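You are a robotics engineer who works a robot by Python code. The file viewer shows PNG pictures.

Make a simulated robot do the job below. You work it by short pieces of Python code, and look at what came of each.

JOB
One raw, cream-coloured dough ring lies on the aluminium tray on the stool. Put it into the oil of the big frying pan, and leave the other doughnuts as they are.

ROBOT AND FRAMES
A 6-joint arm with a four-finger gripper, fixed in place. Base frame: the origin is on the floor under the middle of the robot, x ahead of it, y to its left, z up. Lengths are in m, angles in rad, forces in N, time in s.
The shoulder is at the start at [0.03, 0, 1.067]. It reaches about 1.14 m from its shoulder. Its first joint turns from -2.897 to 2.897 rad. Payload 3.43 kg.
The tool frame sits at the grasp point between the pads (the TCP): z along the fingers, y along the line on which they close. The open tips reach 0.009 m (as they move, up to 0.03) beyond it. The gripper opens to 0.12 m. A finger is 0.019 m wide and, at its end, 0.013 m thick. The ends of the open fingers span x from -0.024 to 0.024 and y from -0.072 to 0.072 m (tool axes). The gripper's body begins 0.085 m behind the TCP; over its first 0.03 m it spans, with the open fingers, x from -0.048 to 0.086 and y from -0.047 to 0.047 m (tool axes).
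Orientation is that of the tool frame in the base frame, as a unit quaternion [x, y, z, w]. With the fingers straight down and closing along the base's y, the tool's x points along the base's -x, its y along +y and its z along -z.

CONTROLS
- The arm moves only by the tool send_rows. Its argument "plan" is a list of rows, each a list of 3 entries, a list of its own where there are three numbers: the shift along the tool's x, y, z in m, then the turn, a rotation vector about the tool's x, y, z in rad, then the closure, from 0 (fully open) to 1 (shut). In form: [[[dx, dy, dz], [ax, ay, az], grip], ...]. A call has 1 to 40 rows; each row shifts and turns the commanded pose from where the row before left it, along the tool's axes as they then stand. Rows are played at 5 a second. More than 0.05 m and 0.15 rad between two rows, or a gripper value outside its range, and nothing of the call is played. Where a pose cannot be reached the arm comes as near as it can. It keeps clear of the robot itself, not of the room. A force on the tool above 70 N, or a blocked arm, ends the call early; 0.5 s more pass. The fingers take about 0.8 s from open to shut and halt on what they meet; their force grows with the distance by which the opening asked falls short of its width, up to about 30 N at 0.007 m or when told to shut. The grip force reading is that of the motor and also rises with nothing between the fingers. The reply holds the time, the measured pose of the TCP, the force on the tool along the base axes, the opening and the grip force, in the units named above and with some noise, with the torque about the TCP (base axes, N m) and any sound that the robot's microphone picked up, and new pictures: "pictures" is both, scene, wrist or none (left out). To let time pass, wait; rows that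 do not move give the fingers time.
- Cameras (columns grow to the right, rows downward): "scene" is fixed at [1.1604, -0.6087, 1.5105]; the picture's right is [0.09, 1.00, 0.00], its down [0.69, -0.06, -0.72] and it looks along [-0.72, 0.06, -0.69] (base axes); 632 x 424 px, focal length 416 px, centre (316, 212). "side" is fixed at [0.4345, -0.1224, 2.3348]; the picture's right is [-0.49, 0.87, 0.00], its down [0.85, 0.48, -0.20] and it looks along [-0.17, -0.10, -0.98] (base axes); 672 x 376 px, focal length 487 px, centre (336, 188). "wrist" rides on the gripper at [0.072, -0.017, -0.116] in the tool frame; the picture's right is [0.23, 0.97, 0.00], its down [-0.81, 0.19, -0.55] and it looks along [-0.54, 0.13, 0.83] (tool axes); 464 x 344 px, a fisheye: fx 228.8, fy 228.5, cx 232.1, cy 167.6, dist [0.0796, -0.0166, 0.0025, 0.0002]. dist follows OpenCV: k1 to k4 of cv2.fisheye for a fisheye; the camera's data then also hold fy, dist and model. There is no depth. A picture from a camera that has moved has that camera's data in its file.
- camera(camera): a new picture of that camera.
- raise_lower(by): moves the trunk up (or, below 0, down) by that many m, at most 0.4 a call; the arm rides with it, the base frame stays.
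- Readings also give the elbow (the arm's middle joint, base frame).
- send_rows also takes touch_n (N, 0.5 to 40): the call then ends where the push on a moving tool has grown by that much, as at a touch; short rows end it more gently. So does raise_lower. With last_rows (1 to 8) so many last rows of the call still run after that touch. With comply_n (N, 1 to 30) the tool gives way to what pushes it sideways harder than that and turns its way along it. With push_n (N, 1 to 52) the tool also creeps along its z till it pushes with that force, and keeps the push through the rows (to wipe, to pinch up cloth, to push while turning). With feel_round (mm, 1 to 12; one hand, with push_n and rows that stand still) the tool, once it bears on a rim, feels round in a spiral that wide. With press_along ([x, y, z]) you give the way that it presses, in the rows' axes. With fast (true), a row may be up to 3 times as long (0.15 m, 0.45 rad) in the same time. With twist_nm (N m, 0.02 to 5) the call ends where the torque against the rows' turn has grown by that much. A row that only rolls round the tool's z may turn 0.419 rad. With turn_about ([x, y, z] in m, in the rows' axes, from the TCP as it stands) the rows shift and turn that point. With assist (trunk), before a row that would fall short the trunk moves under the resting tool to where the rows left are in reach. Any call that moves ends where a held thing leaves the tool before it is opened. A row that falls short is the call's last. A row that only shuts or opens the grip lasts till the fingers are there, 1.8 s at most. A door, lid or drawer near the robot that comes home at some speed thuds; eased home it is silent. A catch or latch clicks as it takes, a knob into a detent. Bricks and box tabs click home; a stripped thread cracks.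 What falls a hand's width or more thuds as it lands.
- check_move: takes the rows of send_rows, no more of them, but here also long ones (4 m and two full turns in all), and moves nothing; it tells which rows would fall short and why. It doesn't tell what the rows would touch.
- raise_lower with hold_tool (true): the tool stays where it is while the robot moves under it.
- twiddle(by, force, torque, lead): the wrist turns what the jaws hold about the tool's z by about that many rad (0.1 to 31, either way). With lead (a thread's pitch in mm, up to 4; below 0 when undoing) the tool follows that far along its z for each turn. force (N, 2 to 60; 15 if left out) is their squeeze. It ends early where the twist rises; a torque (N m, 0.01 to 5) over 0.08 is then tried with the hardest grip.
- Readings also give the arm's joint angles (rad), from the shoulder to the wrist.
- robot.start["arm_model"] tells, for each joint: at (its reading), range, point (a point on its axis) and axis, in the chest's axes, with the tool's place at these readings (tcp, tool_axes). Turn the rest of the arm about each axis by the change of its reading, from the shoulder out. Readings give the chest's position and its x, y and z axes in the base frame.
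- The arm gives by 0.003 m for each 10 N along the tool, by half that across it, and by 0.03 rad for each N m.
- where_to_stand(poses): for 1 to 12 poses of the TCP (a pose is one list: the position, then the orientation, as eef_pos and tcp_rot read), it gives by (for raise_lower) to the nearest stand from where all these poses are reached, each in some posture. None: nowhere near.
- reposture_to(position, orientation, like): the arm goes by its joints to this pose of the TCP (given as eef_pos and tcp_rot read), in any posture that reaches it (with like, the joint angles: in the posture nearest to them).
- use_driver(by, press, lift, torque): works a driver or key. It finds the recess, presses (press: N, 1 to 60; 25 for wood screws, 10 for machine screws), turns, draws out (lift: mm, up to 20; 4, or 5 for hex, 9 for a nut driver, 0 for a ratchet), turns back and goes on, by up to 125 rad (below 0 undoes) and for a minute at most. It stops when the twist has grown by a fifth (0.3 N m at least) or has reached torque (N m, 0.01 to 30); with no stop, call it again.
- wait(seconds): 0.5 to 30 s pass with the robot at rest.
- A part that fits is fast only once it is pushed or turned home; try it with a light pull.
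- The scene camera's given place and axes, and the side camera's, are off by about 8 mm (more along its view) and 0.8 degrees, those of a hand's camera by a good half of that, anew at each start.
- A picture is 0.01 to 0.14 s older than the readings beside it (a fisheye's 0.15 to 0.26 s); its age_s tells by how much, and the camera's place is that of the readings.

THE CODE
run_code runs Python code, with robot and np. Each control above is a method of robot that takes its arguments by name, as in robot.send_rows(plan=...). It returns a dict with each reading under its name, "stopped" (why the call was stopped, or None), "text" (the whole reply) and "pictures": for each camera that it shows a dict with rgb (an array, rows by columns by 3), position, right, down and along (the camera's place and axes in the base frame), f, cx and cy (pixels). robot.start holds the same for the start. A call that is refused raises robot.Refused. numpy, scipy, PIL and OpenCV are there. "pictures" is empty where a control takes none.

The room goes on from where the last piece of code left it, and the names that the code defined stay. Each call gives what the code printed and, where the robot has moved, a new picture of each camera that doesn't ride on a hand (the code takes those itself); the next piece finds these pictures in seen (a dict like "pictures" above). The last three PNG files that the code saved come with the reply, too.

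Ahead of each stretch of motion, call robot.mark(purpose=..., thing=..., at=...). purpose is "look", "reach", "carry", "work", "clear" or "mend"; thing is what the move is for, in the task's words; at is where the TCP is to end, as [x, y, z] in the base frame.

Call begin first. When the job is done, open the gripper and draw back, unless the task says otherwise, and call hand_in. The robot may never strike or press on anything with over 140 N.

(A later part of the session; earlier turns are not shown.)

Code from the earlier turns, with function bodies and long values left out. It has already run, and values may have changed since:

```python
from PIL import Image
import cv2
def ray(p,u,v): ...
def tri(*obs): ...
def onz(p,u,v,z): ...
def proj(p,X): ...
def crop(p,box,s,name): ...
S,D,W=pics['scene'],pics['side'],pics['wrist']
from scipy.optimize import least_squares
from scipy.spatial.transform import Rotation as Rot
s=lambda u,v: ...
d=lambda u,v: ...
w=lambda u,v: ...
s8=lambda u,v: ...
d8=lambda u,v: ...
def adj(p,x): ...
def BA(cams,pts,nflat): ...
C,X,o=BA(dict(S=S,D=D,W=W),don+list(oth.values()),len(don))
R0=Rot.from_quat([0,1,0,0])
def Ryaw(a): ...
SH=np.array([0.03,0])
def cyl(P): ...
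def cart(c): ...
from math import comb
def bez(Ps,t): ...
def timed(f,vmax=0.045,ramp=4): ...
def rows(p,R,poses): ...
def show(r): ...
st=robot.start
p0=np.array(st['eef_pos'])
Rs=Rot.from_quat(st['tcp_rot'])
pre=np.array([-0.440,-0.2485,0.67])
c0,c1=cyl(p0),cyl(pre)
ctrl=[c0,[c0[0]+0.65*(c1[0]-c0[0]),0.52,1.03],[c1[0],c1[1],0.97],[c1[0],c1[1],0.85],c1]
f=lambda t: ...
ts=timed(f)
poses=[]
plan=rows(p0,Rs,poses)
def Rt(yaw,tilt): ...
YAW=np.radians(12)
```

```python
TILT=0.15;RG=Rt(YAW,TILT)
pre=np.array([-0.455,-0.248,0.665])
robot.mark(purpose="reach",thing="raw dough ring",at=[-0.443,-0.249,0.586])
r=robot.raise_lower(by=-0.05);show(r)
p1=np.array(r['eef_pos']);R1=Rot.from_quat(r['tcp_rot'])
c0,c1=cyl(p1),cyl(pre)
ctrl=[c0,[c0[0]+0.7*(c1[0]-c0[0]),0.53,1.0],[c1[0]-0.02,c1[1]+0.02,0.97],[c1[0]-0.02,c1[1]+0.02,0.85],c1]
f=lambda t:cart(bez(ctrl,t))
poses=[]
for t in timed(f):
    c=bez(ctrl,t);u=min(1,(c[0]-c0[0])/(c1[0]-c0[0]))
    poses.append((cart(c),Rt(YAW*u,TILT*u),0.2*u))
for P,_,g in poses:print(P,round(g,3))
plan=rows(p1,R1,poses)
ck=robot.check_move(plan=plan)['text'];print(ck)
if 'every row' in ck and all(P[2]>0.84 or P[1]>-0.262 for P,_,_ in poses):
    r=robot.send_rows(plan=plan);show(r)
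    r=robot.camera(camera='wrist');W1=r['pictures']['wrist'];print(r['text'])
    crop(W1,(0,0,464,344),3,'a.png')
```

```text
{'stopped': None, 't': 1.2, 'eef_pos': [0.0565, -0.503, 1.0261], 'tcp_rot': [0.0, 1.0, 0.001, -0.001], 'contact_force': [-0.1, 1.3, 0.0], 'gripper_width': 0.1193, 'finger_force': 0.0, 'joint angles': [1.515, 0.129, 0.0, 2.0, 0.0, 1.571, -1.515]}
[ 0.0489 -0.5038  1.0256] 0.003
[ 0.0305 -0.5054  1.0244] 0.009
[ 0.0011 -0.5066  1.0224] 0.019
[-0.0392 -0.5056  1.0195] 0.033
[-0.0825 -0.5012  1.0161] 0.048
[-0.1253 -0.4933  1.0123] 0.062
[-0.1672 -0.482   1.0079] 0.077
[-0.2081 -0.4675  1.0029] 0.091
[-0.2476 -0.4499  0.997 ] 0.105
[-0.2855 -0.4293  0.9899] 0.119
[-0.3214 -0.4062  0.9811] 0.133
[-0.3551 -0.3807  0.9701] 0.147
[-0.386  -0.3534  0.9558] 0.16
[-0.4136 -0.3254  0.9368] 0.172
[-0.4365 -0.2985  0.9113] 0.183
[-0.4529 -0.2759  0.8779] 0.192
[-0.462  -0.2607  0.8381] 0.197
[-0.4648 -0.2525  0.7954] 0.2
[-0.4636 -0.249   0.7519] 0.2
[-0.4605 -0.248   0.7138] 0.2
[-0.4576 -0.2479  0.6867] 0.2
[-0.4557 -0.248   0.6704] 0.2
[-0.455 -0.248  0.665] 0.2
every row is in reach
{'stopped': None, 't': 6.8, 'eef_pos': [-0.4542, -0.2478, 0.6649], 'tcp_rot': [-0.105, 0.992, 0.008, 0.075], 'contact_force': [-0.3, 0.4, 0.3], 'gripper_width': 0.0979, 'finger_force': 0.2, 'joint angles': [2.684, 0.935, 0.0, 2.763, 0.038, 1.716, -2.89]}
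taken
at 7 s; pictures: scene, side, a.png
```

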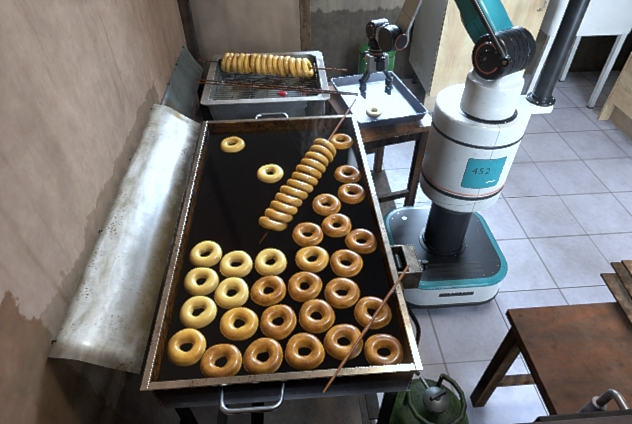

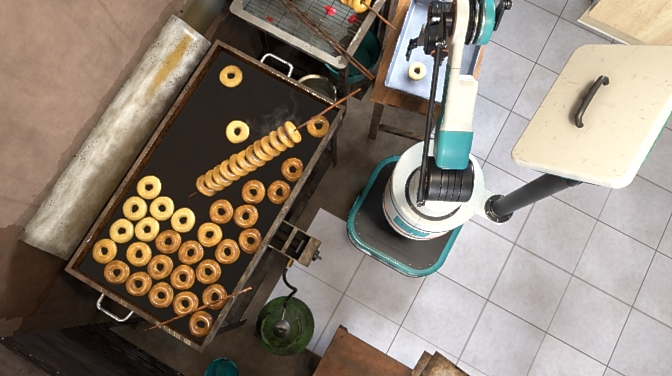

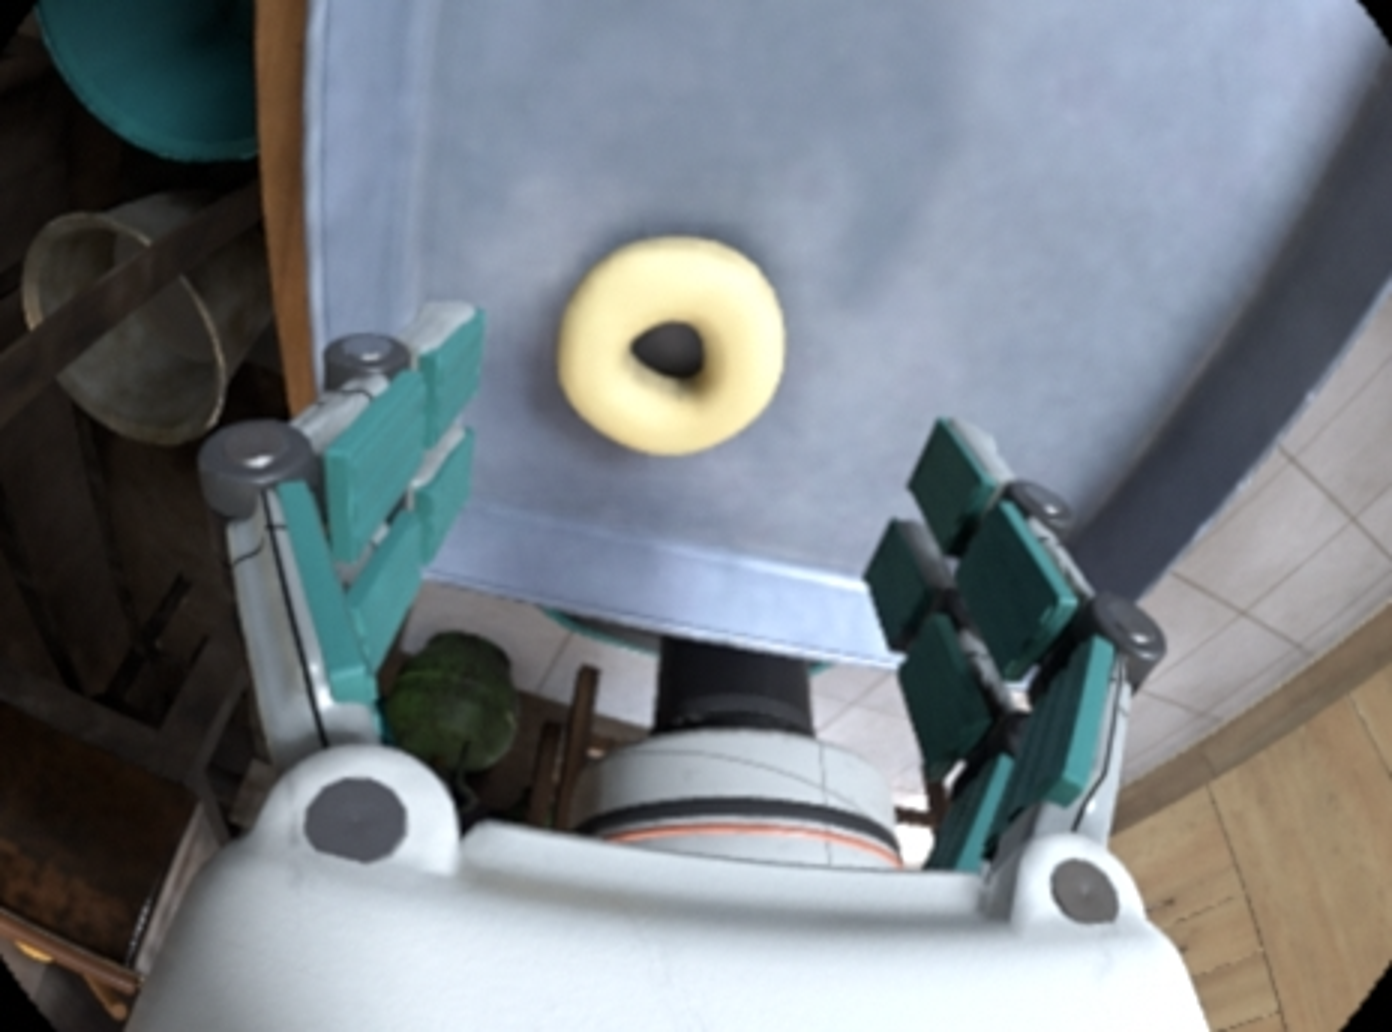

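```python
pA=np.array([-0.4542,-0.2478,0.6649]);RA=Rot.from_quat([-0.105,0.992,0.008,0.075])
def totool(p,P,R):
    q=dict(p);q['position']=R.inv().apply(p['position']-P)
    for k in ['right','down','along']:q[k]=R.inv().apply(p[k])
    return q
def tobase(p,P,R):
    q=dict(p);q['position']=R.apply(p['position'])+P
    for k in ['right','down','along']:q[k]=R.apply(p[k])
    return q
WT=totool(W1,pA,RA);print(WT['position'],totool(W,p0,Rs)['position'])
xs=[0.024,0.005,-0.005,-0.024]
L1=np.array([(485,310),(480,388),(473,428),(470,497)])/3;Rr1=np.array([(943,419),(908,484),(895,520),(864,575)])/3
L0=np.array([w(397,427),w(393,536),w(389,589),w(385,690)]);Rr0=np.array([(667,302),(644,346),(631,371),(609,408)])/2
for wd,Ls,Rs_ in [(0.1193,L0,Rr0),(0.0979,L1,Rr1)]:
    for sg,U in [(-1,Ls),(1,Rs_)]:
        for uv in U:
            o_,d_=ray(WT,*uv);
            t=(sg*wd/2-o_[1])/d_[1];print(wd,(o_+t*d_))
def res(x):
    c=adj(WT,x[:6]);r=list(x[:3]/0.003)+list(x[3:6]/0.006)
    for wd,Ls,Rs_,e in [(0.1193,L0,Rr0,x[6]),(0.0979,L1,Rr1,x[7])]:
        for sg,U in [(-1,Ls),(1,Rs_)]:
            for xx,uv in zip(xs,U): r+=list((proj(c,[xx,sg*wd/2,e])-uv)/0.8)
    r.append((x[6]-0.0095)/0.0007)
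    return r
oo=least_squares(res,np.r_[np.zeros(6),0.009,0.018]);print(oo.x,np.round(oo.fun,1))
WTc=adj(WT,oo.x[:6])
# ring outline
def outline(p,seed):
    a=p['rgb'].astype(float);m=((a[...,0]-a[...,2])>25)&(a[...,0]>130)
    n,lab=cv2.connectedComponents(m.astype(np.uint8));m=(lab==lab[seed[1],seed[0]]).astype(np.uint8)
    big=cv2.resize(m.astype(np.float32),None,fx=4,fy=4,interpolation=cv2.INTER_LINEAR)>0.5
    c=max(cv2.findContours(big.astype(np.uint8),cv2.RETR_EXTERNAL,cv2.CHAIN_APPROX_NONE)[0],key=len)[:,0]
    return (c+0.5)/4
O1=outline(W1,(224,90))
for name,cam in [('raw',W1),('cal',tobase(WTc,pA,RA))]:
    for z in (0.56,0.568,0.576):
        P=np.array([onz(cam,*uv,z) for uv in O1[::4]]);print(name,z,cv2.fitEllipse((P[:,:2]*1000).astype(np.float32)))
    print(tri((cam,672/3,346/3),(C['S'],*s8(511,459)),(C['D'],*d8(459,564))))
S1,D1=seen['scene'],seen['side']
crop(S1,(330,10,430,135),9,'a.png');crop(D1,(360,0,480,120),8,'b.png')
for sg in (-1,1):
    P=pA+RA.apply([-0.024,sg*0.055,oo.x[7]]);print((proj(C['S'],P)-(330,10))*9,(proj(C['D'],P)-(360,0))*8)
```

```text
[ 0.0718 -0.0181 -0.1169] [ 0.0705 -0.0181 -0.115 ]
0.1193 [ 0.0232 -0.0597  0.0005]
0.1193 [ 0.006  -0.0597  0.0006]
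0.1193 [-0.0024 -0.0597 -0.0008]
0.1193 [-0.0201 -0.0597 -0.0027]
0.1193 [0.0207 0.0596 0.0033]
0.1193 [0.0031 0.0596 0.0036]
0.1193 [-0.0077  0.0596  0.0034]
0.1193 [-0.0263  0.0596  0.0044]
0.0979 [ 0.0245 -0.049   0.0084]
0.0979 [ 0.0067 -0.0489  0.0102]
0.0979 [-0.001  -0.0489  0.0068]
0.0979 [-0.0194 -0.049   0.0079]
0.0979 [0.0209 0.049  0.0134]
0.0979 [0.002 0.049 0.016]
0.0979 [-0.0073  0.049   0.0142]
0.0979 [-0.0268  0.049   0.0166]
[ 0.0017  0.0011  0.0068  0.0052 -0.0055 -0.009   0.0091  0.0201] [ 0.6  0.4  2.3  0.9 -0.9 -1.5 -0.1 -2.3 -0.5  0.5  0.3  1.6  1.3  0.1
  0.5 -1.8 -0.9  0.8 -0.7 -0.4 -0.9  1.3  1.  -1.4 -0.4  1.   1.1  1.1
  0.2  1.4 -0.2 -2.6  0.5  0.1 -0.9 -0.5 -0.3  1.5 -0.5]
raw 0.56 ((-420.1709899902344, -247.9808807373047), (77.97216796875, 88.103759765625), 95.34884643554688)
raw 0.568 ((-424.6323547363281, -249.36038208007812), (75.00350189208984, 84.7411880493164), 95.36856079101562)
raw 0.576 ((-429.08837890625, -250.7414093017578), (72.0303726196289, 81.37574768066406), 95.36927032470703)
(array([-0.434 , -0.2498,  0.5733]), [0.0026, 0.0031, 0.0041])
cal 0.56 ((-423.4813232421875, -248.30416870117188), (75.55887603759766, 85.71440124511719), 95.3440170288086)
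cal 0.568 ((-427.9972229003906, -249.6800994873047), (72.57852935791016, 82.32421875), 95.272705078125)
cal 0.576 ((-432.50994873046875, -251.0588836669922), (69.59933471679688, 78.9488296508789), 95.30572509765625)
(array([-0.4357, -0.2496,  0.5715]), [0.0022, 0.0026, 0.0032])
[316.028  794.8012] [374.2964 486.9308]
[533.8701 761.5027] [602.4037 550.4826]
at 7 s; pictures: a.png, b.png
```

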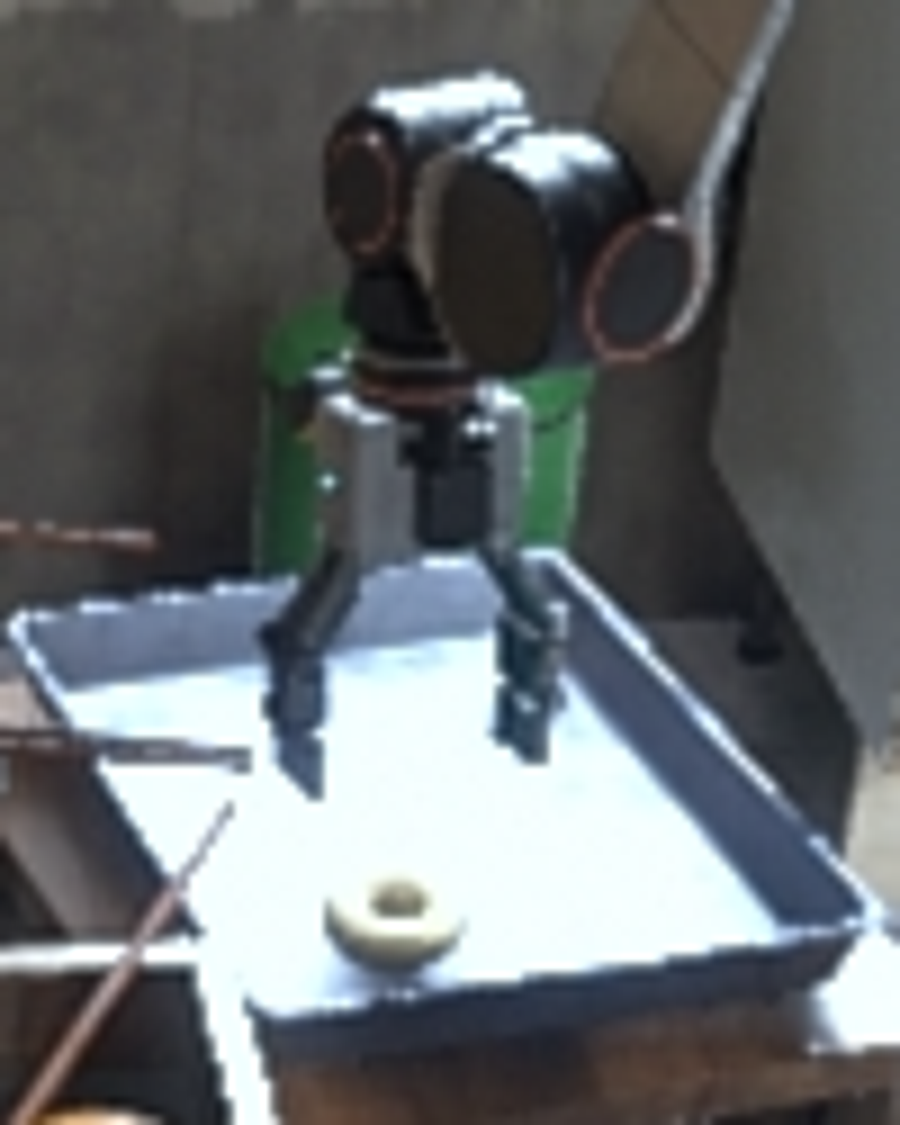

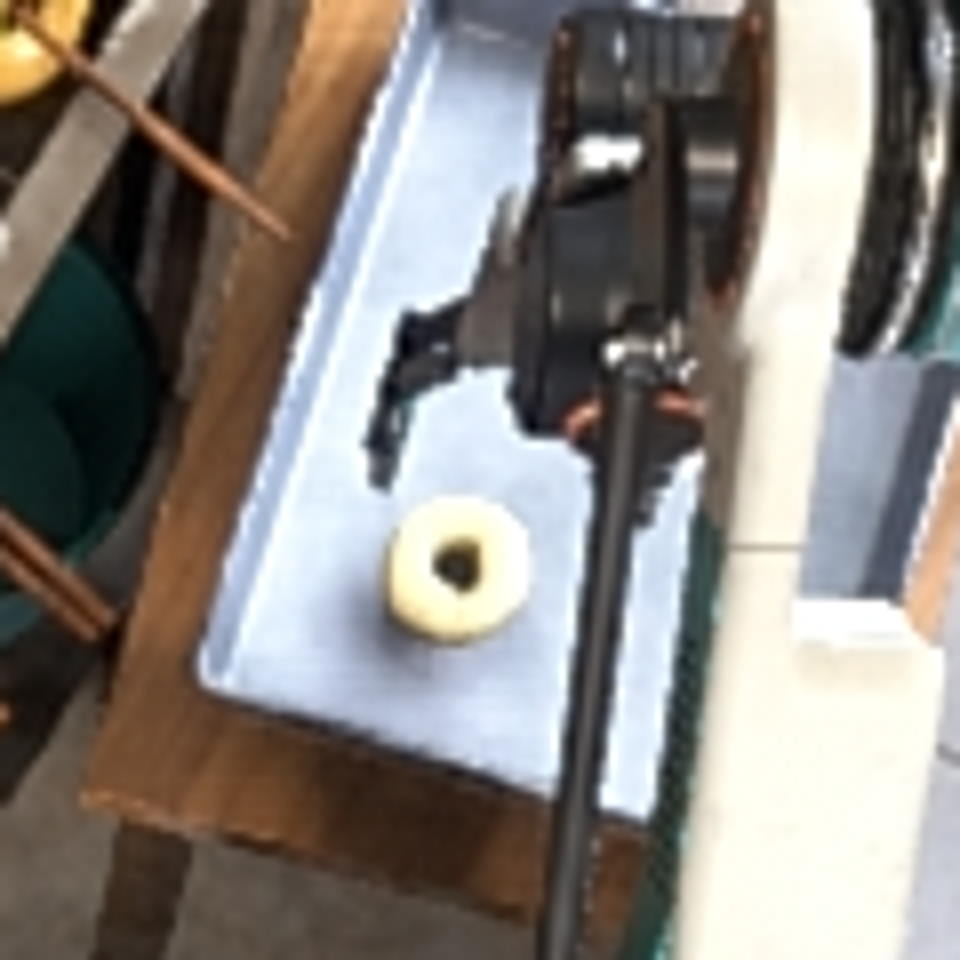

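```python
G=np.array([-0.437,-0.2503,0.593])
robot.mark(purpose="reach",thing="raw dough ring",at=G.tolist())
fr=[0.12,0.38,0.66,0.86,0.96,1.0]
plan=rows(pre,RG,[(pre+(G-pre)*u,RG,0.2+0.07*min(1,u/0.66)) for u in fr])
r=robot.send_rows(plan=plan);show(r)
pB=np.array(r['eef_pos']);RB=Rot.from_quat(r['tcp_rot']);wB=r['gripper_width']
W2=robot.camera(camera='wrist')['pictures']['wrist']
crop(W2,(0,0,464,344),3,'a.png')
S2=robot.camera(camera='scene')['pictures']['scene'];crop(S2,(330,30,430,135),9,'b.png')
```

```text
{'stopped': None, 't': 8.4, 'eef_pos': [-0.4356, -0.2508, 0.5914], 'tcp_rot': [-0.103, 0.992, 0.008, 0.078], 'contact_force': [-0.3, 0.1, 0.5], 'gripper_width': 0.0873, 'finger_force': 0.1, 'joint angles': [2.665, 1.098, 0.0, 2.899, 0.04, 1.717, -2.871]}
at 8 s; pictures: scene, side, a.png, b.png
```

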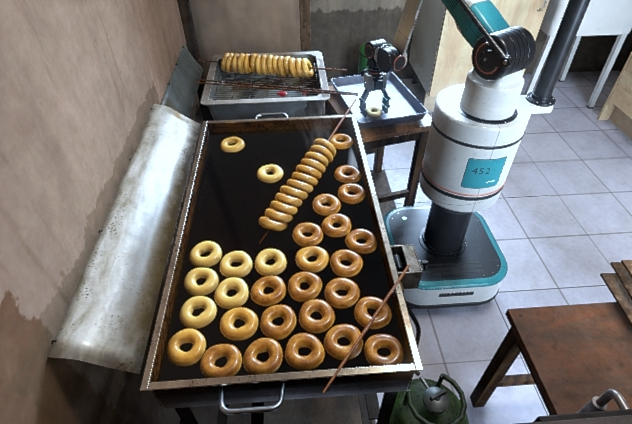

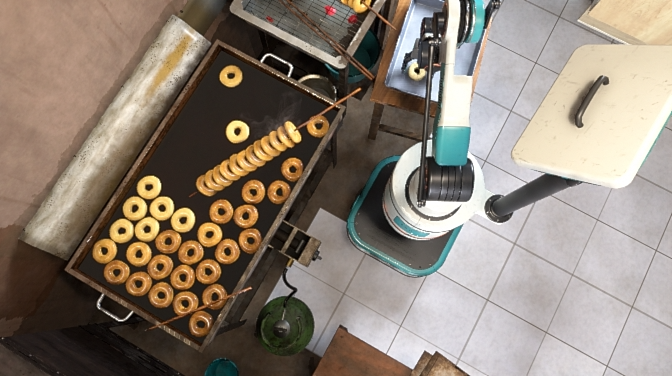

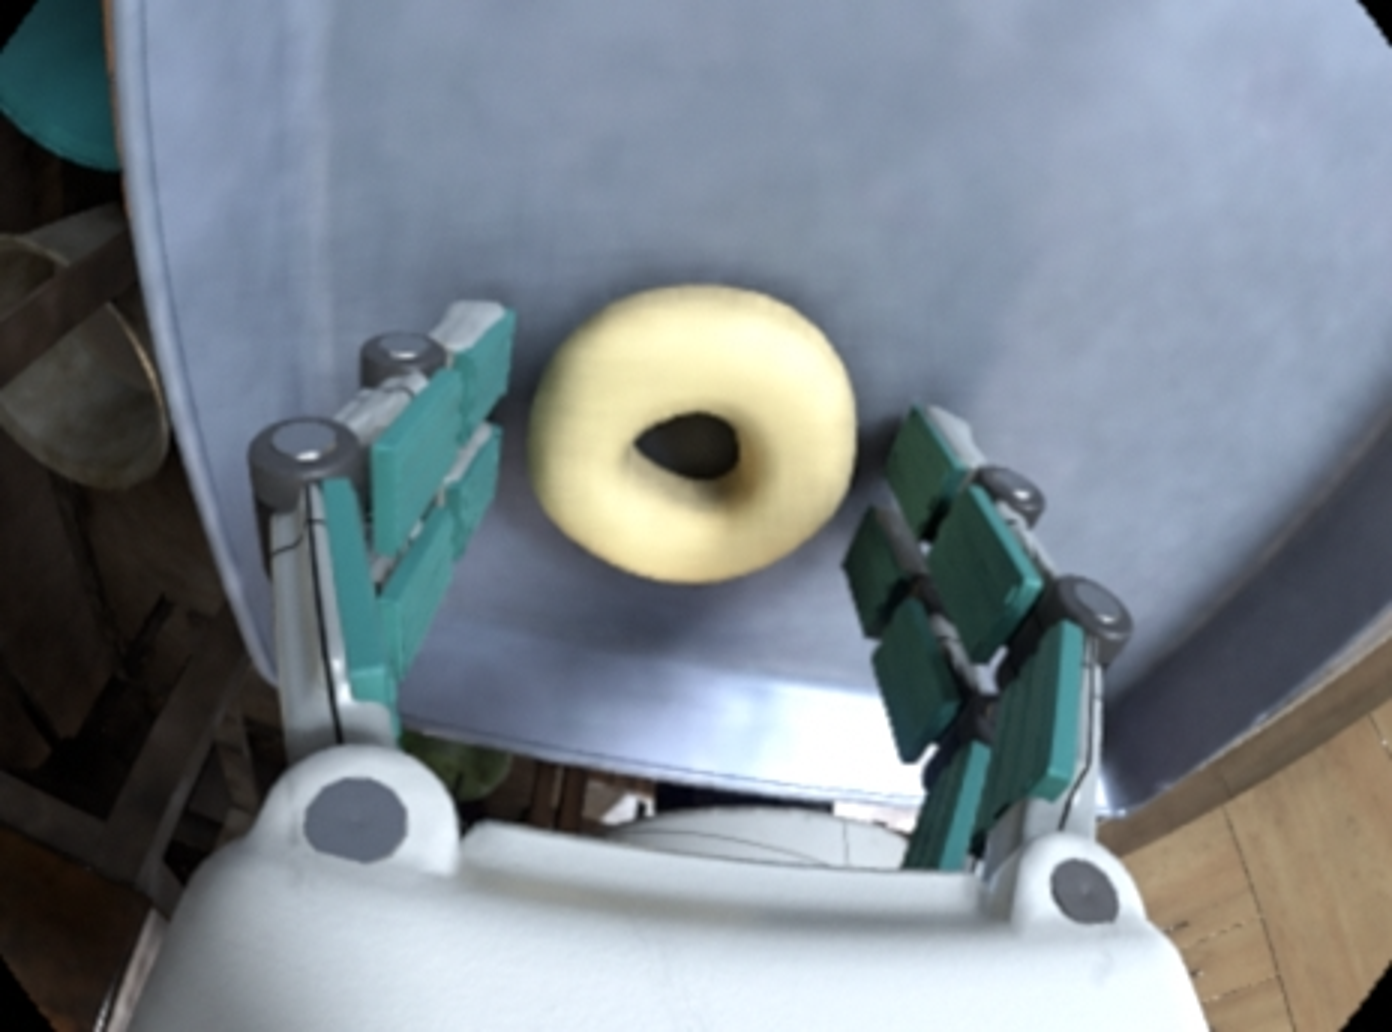

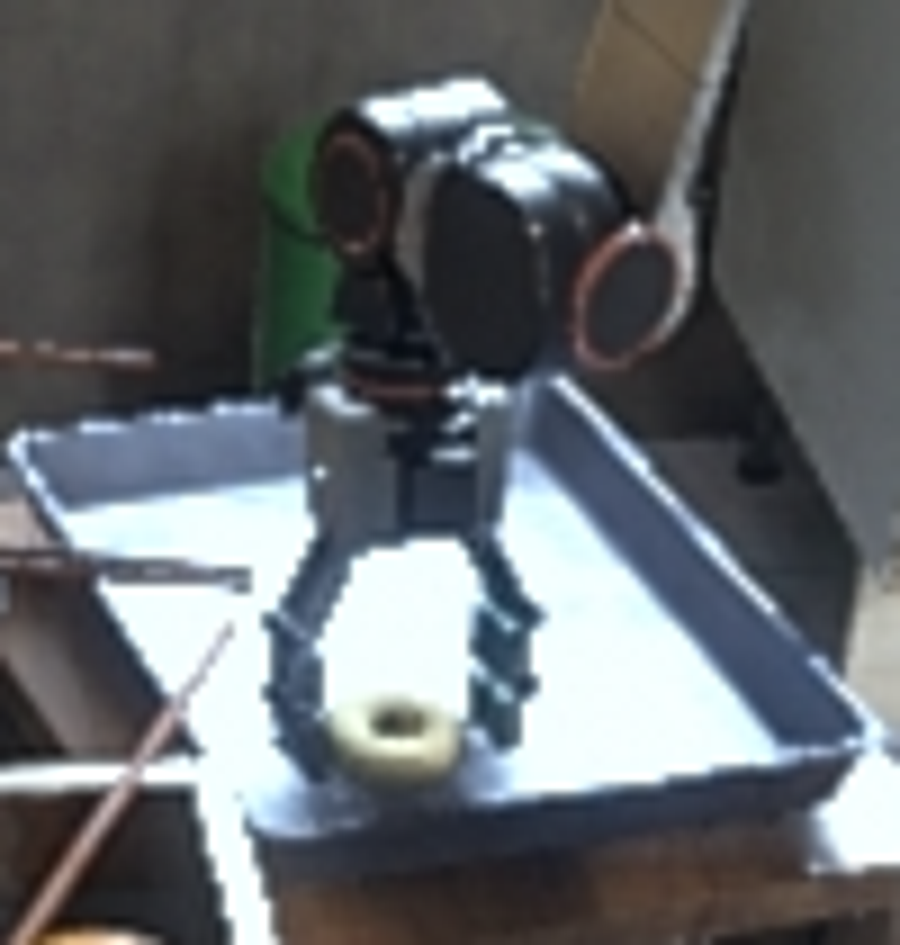

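```python
def outline2(p,seed):
    a=p['rgb'].astype(np.float32);yv=(a[...,0]+a[...,1])/2-a[...,2];yv=yv/(a.mean(2)+20)
    big=cv2.resize(yv,None,fx=4,fy=4,interpolation=cv2.INTER_LINEAR)>0.12
    n,lab=cv2.connectedComponents(big.astype(np.uint8));m=(lab==lab[seed[1]*4,seed[0]*4]).astype(np.uint8)
    c=max(cv2.findContours(m,cv2.RETR_EXTERNAL,cv2.CHAIN_APPROX_NONE)[0],key=len)[:,0]
    return (c+0.5)/4
O1=outline2(W1,(224,90))[::12];O2=outline2(W2,(230,115))[::16]
def fit(cams,rt):
    rays=[ray(c,*uv) for c,O in zip(cams,(O1,O2)) for uv in O]
    Oo=np.array([a for a,b in rays]);Dd=np.array([b for a,b in rays])
    th=np.linspace(0,2*np.pi,360,endpoint=False)
    def ringpts(x,extra=0):
        rr=x[3]+extra+x[4]*np.cos(2*th)+x[5]*np.sin(2*th)+x[6]*np.cos(3*th)+x[7]*np.sin(3*th)
        return np.c_[x[0]+rr*np.cos(th),x[1]+rr*np.sin(th),np.full(360,x[2])]
    def res(x):
        P=ringpts(x);return np.linalg.norm(np.cross(P[None]-Oo[:,None],Dd[:,None]),axis=2).min(1)-rt
    o=least_squares(res,[-0.434,-0.25,0.572,0.024,0,0,0,0],x_scale=0.001)
    Q=RB.inv().apply(ringpts(o.x,rt)-pB)
    print(o.x,'rms',np.std(o.fun),'tool c',RB.inv().apply(o.x[:3]-pB),'ymin',Q[Q[:,1].argmin()],'ymax',Q[Q[:,1].argmax()])
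fit([W1,W2],0.012);fit([tobase(WTc,pA,RA),tobase(WTc,pB,RB)],0.012)
for sg,U in [(-1,[(515,312),(509,387),(502,427),(496,495)]),(1,[(916,408),(885,473),(872,508),(843,565)])]:
    for uv in U:
        o_,d_=ray(WTc,uv[0]/3,uv[1]/3);t=(sg*wB/2-o_[1])/d_[1];print(o_+t*d_)
```

```text
[-0.4305 -0.2523  0.5767  0.0245  0.0009  0.0007 -0.0001 -0.0005] rms 0.002153438581151773 tool c [-0.0024 -0.0026  0.0152] ymin [-0.003  -0.0375  0.0153] ymax [-0.0041  0.0332  0.0155]
[-0.4295 -0.2515  0.5693  0.0248  0.001   0.0007 -0.0001 -0.0006] rms 0.0021280773818706153 tool c [-0.0023 -0.0019  0.0228] ymin [-0.003  -0.0371  0.0229] ymax [-0.004   0.0341  0.0231]
[ 0.0231 -0.0437  0.0223]
[ 0.0043 -0.0437  0.0257]
[-0.0043 -0.0437  0.0228]
[-0.0235 -0.0436  0.0235]
[0.0227 0.0437 0.0221]
[0.0047 0.0437 0.0233]
[-0.0044  0.0437  0.0218]
[-0.0233  0.0437  0.0232]
at 8 s; pictures: none, as the robot has not moved
```

```python
ims=[]
for p,O in ((W1,O1),(W2,O2)):
    im=cv2.resize(p['rgb'],None,fx=5,fy=5,interpolation=cv2.INTER_CUBIC)
    for uv in O: cv2.circle(im,tuple(int(a*5) for a in uv),2,(255,0,0),-1)
    ims.append(im[300:1050,800:1550])
Image.fromarray(np.hstack(ims)).save('a.png')
for rt in (0.010,0.012,0.014): fit([tobase(WTc,pA,RA),tobase(WTc,pB,RB)],rt)
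```

```text
[-0.4299 -0.2516  0.5703  0.0268  0.0012  0.0008 -0.0001 -0.0006] rms 0.0021146402456935494 tool c [-0.002  -0.002   0.0217] ymin [-0.0027 -0.037   0.0218] ymax [-0.0038  0.0339  0.0219]
[-0.4295 -0.2515  0.5693  0.0248  0.001   0.0007 -0.0001 -0.0006] rms 0.0021280773818706153 tool c [-0.0023 -0.0019  0.0228] ymin [-0.003  -0.0371  0.0229] ymax [-0.004   0.0341  0.0231]
[-0.4292 -0.2513  0.5683  0.0228  0.0009  0.0005 -0.0001 -0.0005] rms 0.0021422863930853435 tool c [-0.0025 -0.0019  0.0238] ymin [-0.0038 -0.0373  0.024 ] ymax [-0.0036  0.0343  0.024 ]
at 8 s; pictures: a.png
```

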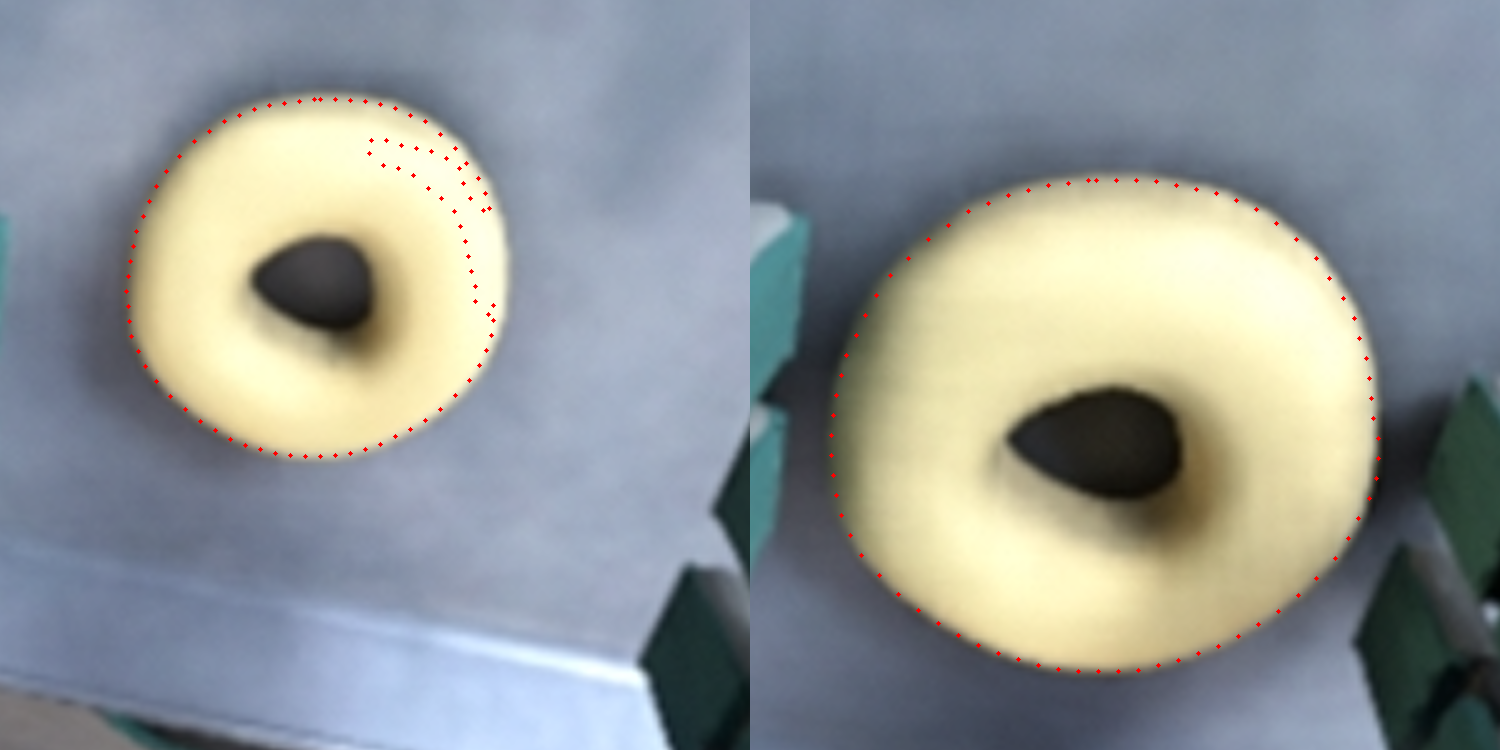

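```python
from scipy.ndimage import map_coordinates,gaussian_filter1d
def outline3(p,c,r0,r1):
    a=p['rgb'][...,0].astype(float);out=[];rs=np.arange(r0,r1,0.1)
    for t in np.linspace(0,2*np.pi,60,endpoint=False):
        v=map_coordinates(a,[c[1]+rs*np.sin(t)-0.5,c[0]+rs*np.cos(t)-0.5],order=3)
        g=gaussian_filter1d(v,5,order=1);k=g.argmin();out.append((c[0]+rs[k]*np.cos(t),c[1]+rs[k]*np.sin(t)))
    return np.array(out)
O1=outline3(W1,(224,115.3),31,44);O2=outline3(W2,(231,145),45,61)
for rt in (0.011,0.013):
    fit([W1,W2],rt);fit([tobase(WTc,pA,RA),tobase(WTc,pB,RB)],rt)
```

```text
[-0.4275 -0.2497  0.5698  0.028   0.0017  0.0002 -0.0001 -0.0002] rms 0.0006363453968942995 tool c [-0.0046 -0.0006  0.0226] ymin [-0.0067 -0.0379  0.0229] ymax [-0.0039  0.0368  0.0225]
[-0.427  -0.249   0.5631  0.0281  0.0018  0.0002 -0.0001 -0.0002] rms 0.0006538438673961166 tool c [-0.0042 -0.      0.0293] ymin [-0.0062 -0.0374  0.0296] ymax [-0.0035  0.0374  0.0292]
[-0.4272 -0.2496  0.5688  0.026   0.0016  0.0001 -0.0001 -0.0001] rms 0.0006282459677707101 tool c [-0.0049 -0.0005  0.0237] ymin [-0.0069 -0.0381  0.024 ] ymax [-0.0041  0.0371  0.0236]
[-0.4267 -0.2489  0.5621  0.0261  0.0016  0.0001 -0.0001 -0.0001] rms 0.000640921134496215 tool c [-0.0044  0.      0.0304] ymin [-0.0065 -0.0376  0.0307] ymax [-0.0037  0.0377  0.0303]
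at 8 s; pictures: none, as the robot has not moved
```

```python
def avg(c,n=8):
    ps=[robot.camera(camera=c)['pictures'][c] for _ in range(n)]
    q=dict(ps[0]);q['rgb']=np.mean([p['rgb'] for p in ps],0).round().astype(np.uint8)
    for k in ['position','right','down','along']:q[k]=np.mean([p[k] for p in ps],0)
    print(c,np.std([p['position'] for p in ps],0))
    return q
S2=avg('scene');D2=avg('side');W2a=avg('wrist')
print(totool(W2a,pB,RB)['position'],totool(W2a,pB,RB)['along'],WT['position'],WT['along'])
def draw(p,cam,box,sc,name,rings):
    im=np.array(Image.fromarray(p['rgb']).crop(box).resize(((box[2]-box[0])*sc,(box[3]-box[1])*sc),Image.BICUBIC))
    pr=lambda P:tuple(int(round(a)) for a in (proj(cam,P)-box[:2])*sc)
    for sg in (-1,1):
        for xa,xb in ((-0.024,-0.005),(0.005,0.024)):
            Q=[pr(pB+RB.apply([x,sg*y,0.023])) for x,y in ((xa,wB/2),(xb,wB/2),(xb,wB/2+0.011),(xa,wB/2+0.011))]
            cv2.polylines(im,[np.array(Q)],True,(255,0,0),1)
    for c,Rm,rt,col in rings:
        pts=[pr(np.array(c)+[(Rm+rt*np.cos(b))*np.cos(a),(Rm+rt*np.cos(b))*np.sin(a),rt*np.sin(b)]) for a in np.linspace(0,6.283,40) for b in np.linspace(0,6.283,20)]
        cv2.polylines(im,[cv2.convexHull(np.array(pts))],True,col,1)
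    Image.fromarray(im).save(name)
rings=[((-0.427,-0.249,0.5626),0.027,0.012,(0,0,255)),((-0.432,-0.250,0.571),0.025,0.012,(0,160,0))]
draw(S2,C['S'],(352,92,396,126),24,'a.png',rings)
draw(D2,C['D'],(395,50,435,90),24,'b.png',rings)
```

```text
scene [0. 0. 0.]
side [0. 0. 0.]
wrist [0. 0. 0.]
[ 0.0715 -0.0181 -0.1172] [-0.5357  0.13    0.8343] [ 0.0718 -0.0181 -0.1169] [-0.5405  0.1255  0.8319]
at 8 s; pictures: a.png, b.png
```

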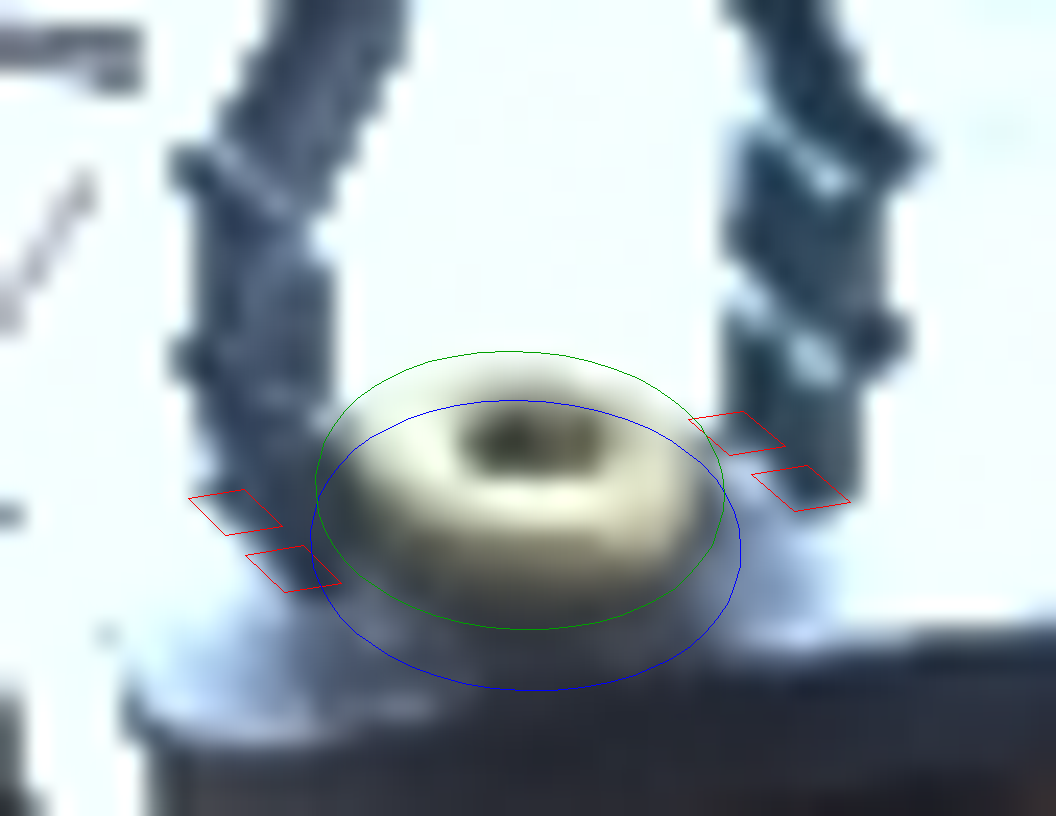

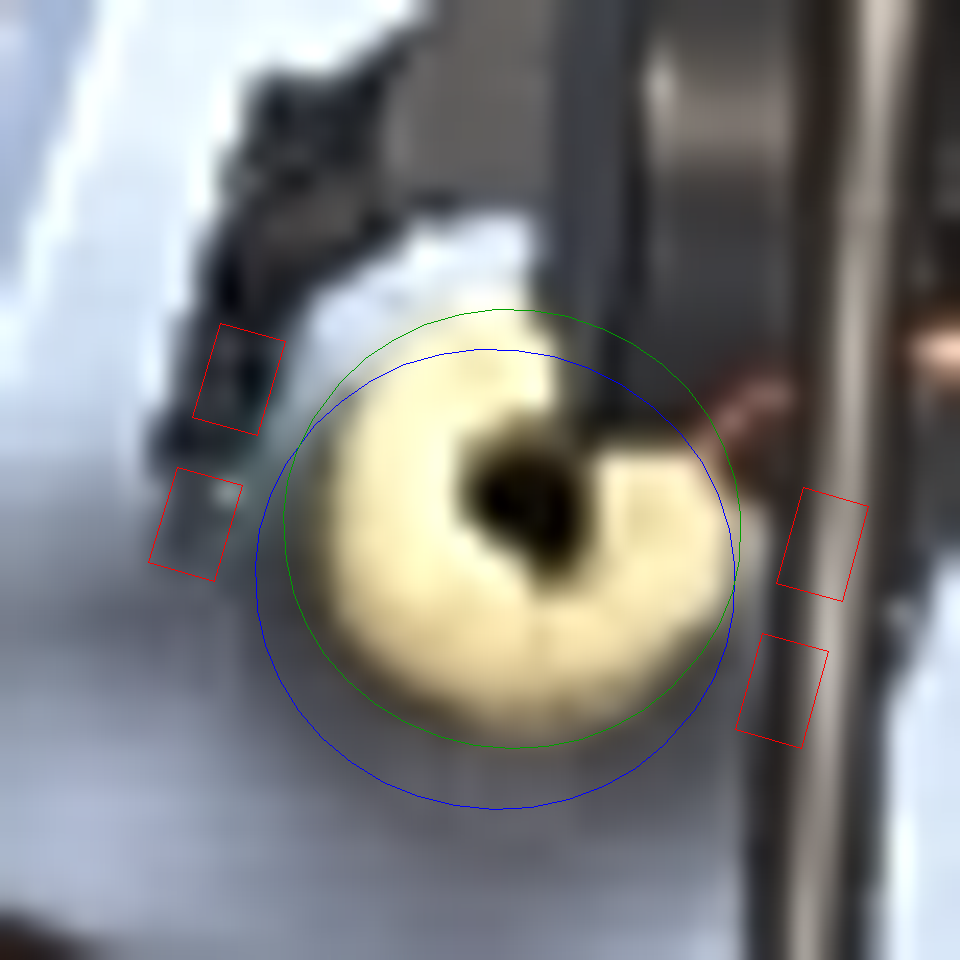

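```python
Z=[0,0,0]
g=0.435
r=robot.send_rows(plan=[[Z,Z,0.38],[Z,Z,g],[Z,Z,g]]);print(r['text'])
W3=robot.camera(camera='wrist')['pictures']['wrist'];crop(W3,(80,50,400,290),4,'a.png')
```

```text
t: 9.4
eef_pos: [-0.436, -0.2507, 0.5949]
tcp_rot: [-0.105, 0.992, 0.008, 0.075]
contact_force: [-1.6, -0.2, 7.6]
mean force: [-0.58, -0.49, 4.62]
moment: [-0.03, 0.17, 0.0]
gripper_width: 0.0684
finger_force: 1.8
joint angles: [2.667, 1.091, 0.0, 2.897, 0.04, 1.714, -2.873]
elbow: [-0.2957, -0.1692, 1.2069]
joints allow a turn about the tool's z of: [5.76, 0.0]
trunk travel left (down, up): [-0.003, 0.537]
chest position: [-0.0025, -0.0007, 1.0165]
chest axes: [[1.0, 0.0, 0.0021], [0.0, 1.0, 0.0007], [-0.0021, -0.0007, 1.0]]
at 9 s; pictures: scene, side, a.png
```

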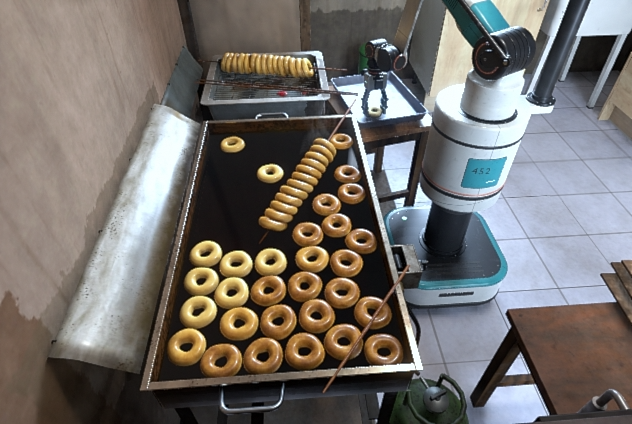

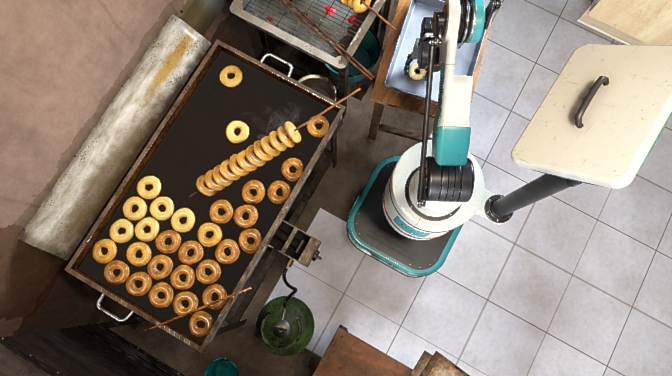

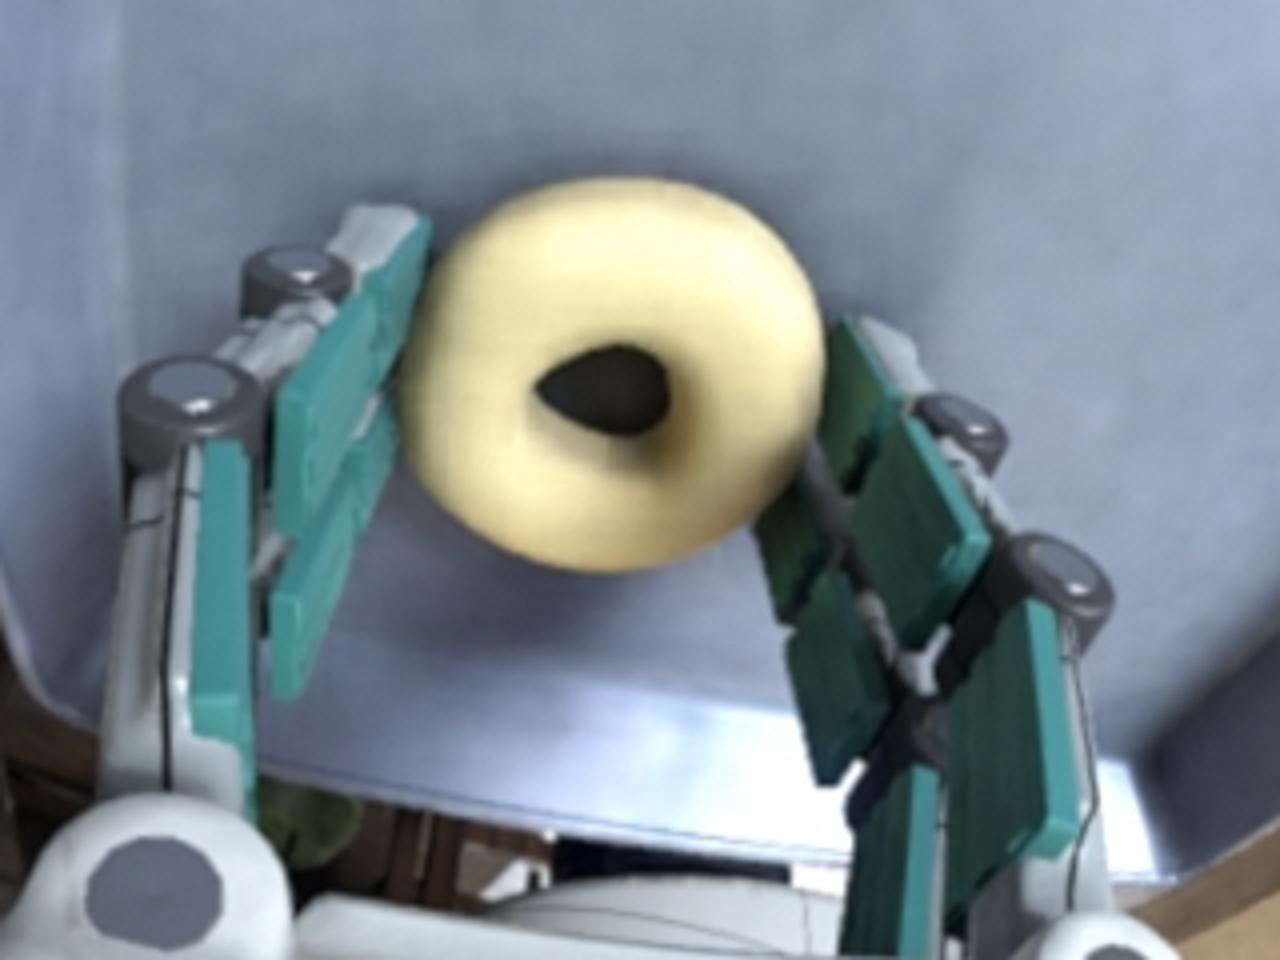

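```python
g=0.462
G2=G+[0,0,0.0035]
r=robot.send_rows(plan=rows(G,RG,[(G2,RG,g),(G2,RG,g)]));print(r['text'])
W3=robot.camera(camera='wrist')['pictures']['wrist'];crop(W3,(80,50,400,290),4,'a.png')
```

```text
t: 10.3
eef_pos: [-0.4353, -0.2486, 0.5959]
tcp_rot: [-0.105, 0.992, 0.008, 0.076]
contact_force: [0.0, -0.7, -0.5]
moment: [0.0, -0.01, -0.04]
gripper_width: 0.0636
finger_force: 0.7
joint angles: [2.667, 1.087, 0.0, 2.897, 0.038, 1.714, -2.873]
elbow: [-0.2972, -0.1683, 1.2097]
joints allow a turn about the tool's z of: [5.76, 0.0]
trunk travel left (down, up): [-0.003, 0.537]
chest position: [-0.0029, -0.0009, 1.0164]
chest axes: [[1.0, 0.0, 0.0024], [0.0, 1.0, 0.0009], [-0.0024, -0.0009, 1.0]]
at 10 s; pictures: scene, side, a.png
```

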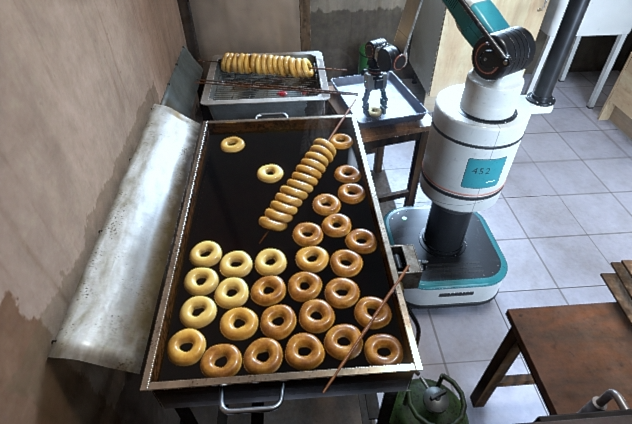

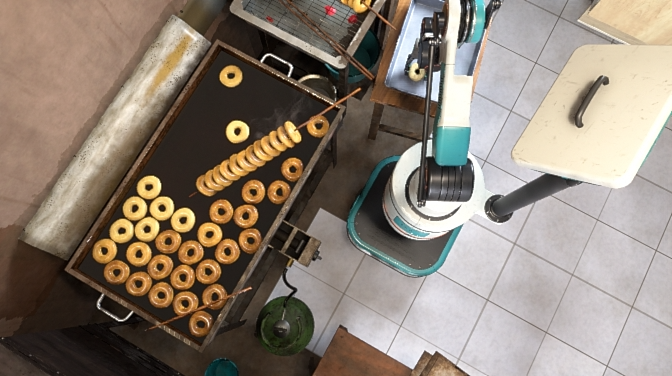

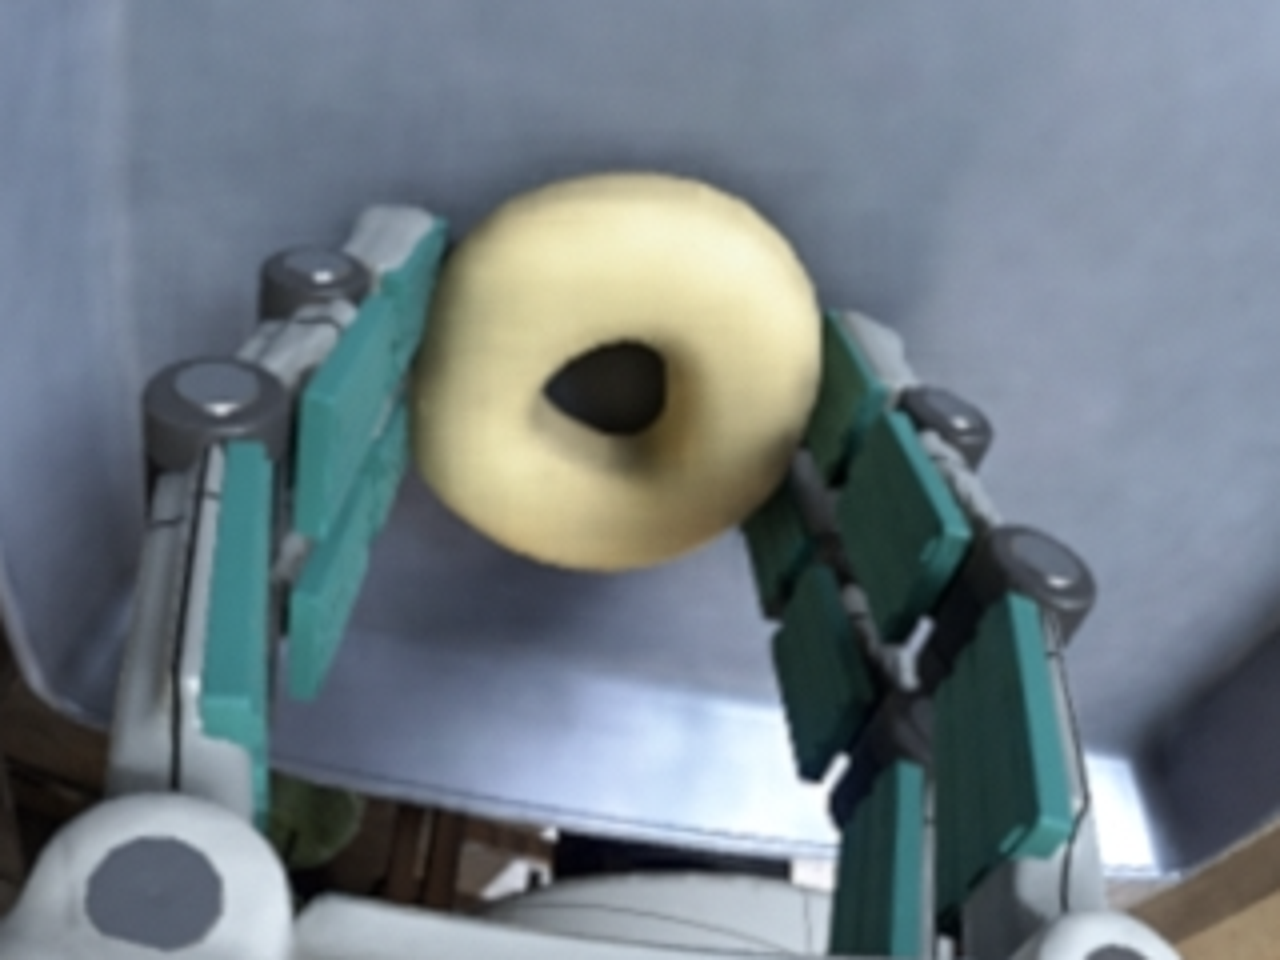

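```python
g=0.50
r=robot.send_rows(plan=[[Z,Z,g]]);print(r['text'])
W3=robot.camera(camera='wrist')['pictures']['wrist'];crop(W3,(80,50,400,290),4,'a.png')
```

```text
t: 11.0
eef_pos: [-0.4356, -0.2489, 0.5963]
tcp_rot: [-0.105, 0.992, 0.009, 0.076]
contact_force: [-0.3, -0.3, 1.0]
mean force: [-0.35, -0.08, 0.14]
moment: [-0.03, 0.01, 0.0]
gripper_width: 0.0587
finger_force: 1.5
joint angles: [2.665, 1.087, 0.0, 2.896, 0.038, 1.716, -2.873]
elbow: [-0.2983, -0.1699, 1.2077]
joints allow a turn about the tool's z of: [5.76, 0.0]
trunk travel left (down, up): [-0.003, 0.537]
chest position: [-0.0029, -0.0009, 1.0164]
chest axes: [[1.0, 0.0, 0.0024], [0.0, 1.0, 0.0009], [-0.0024, -0.0009, 1.0]]
at 11 s; pictures: scene, side, a.png
```

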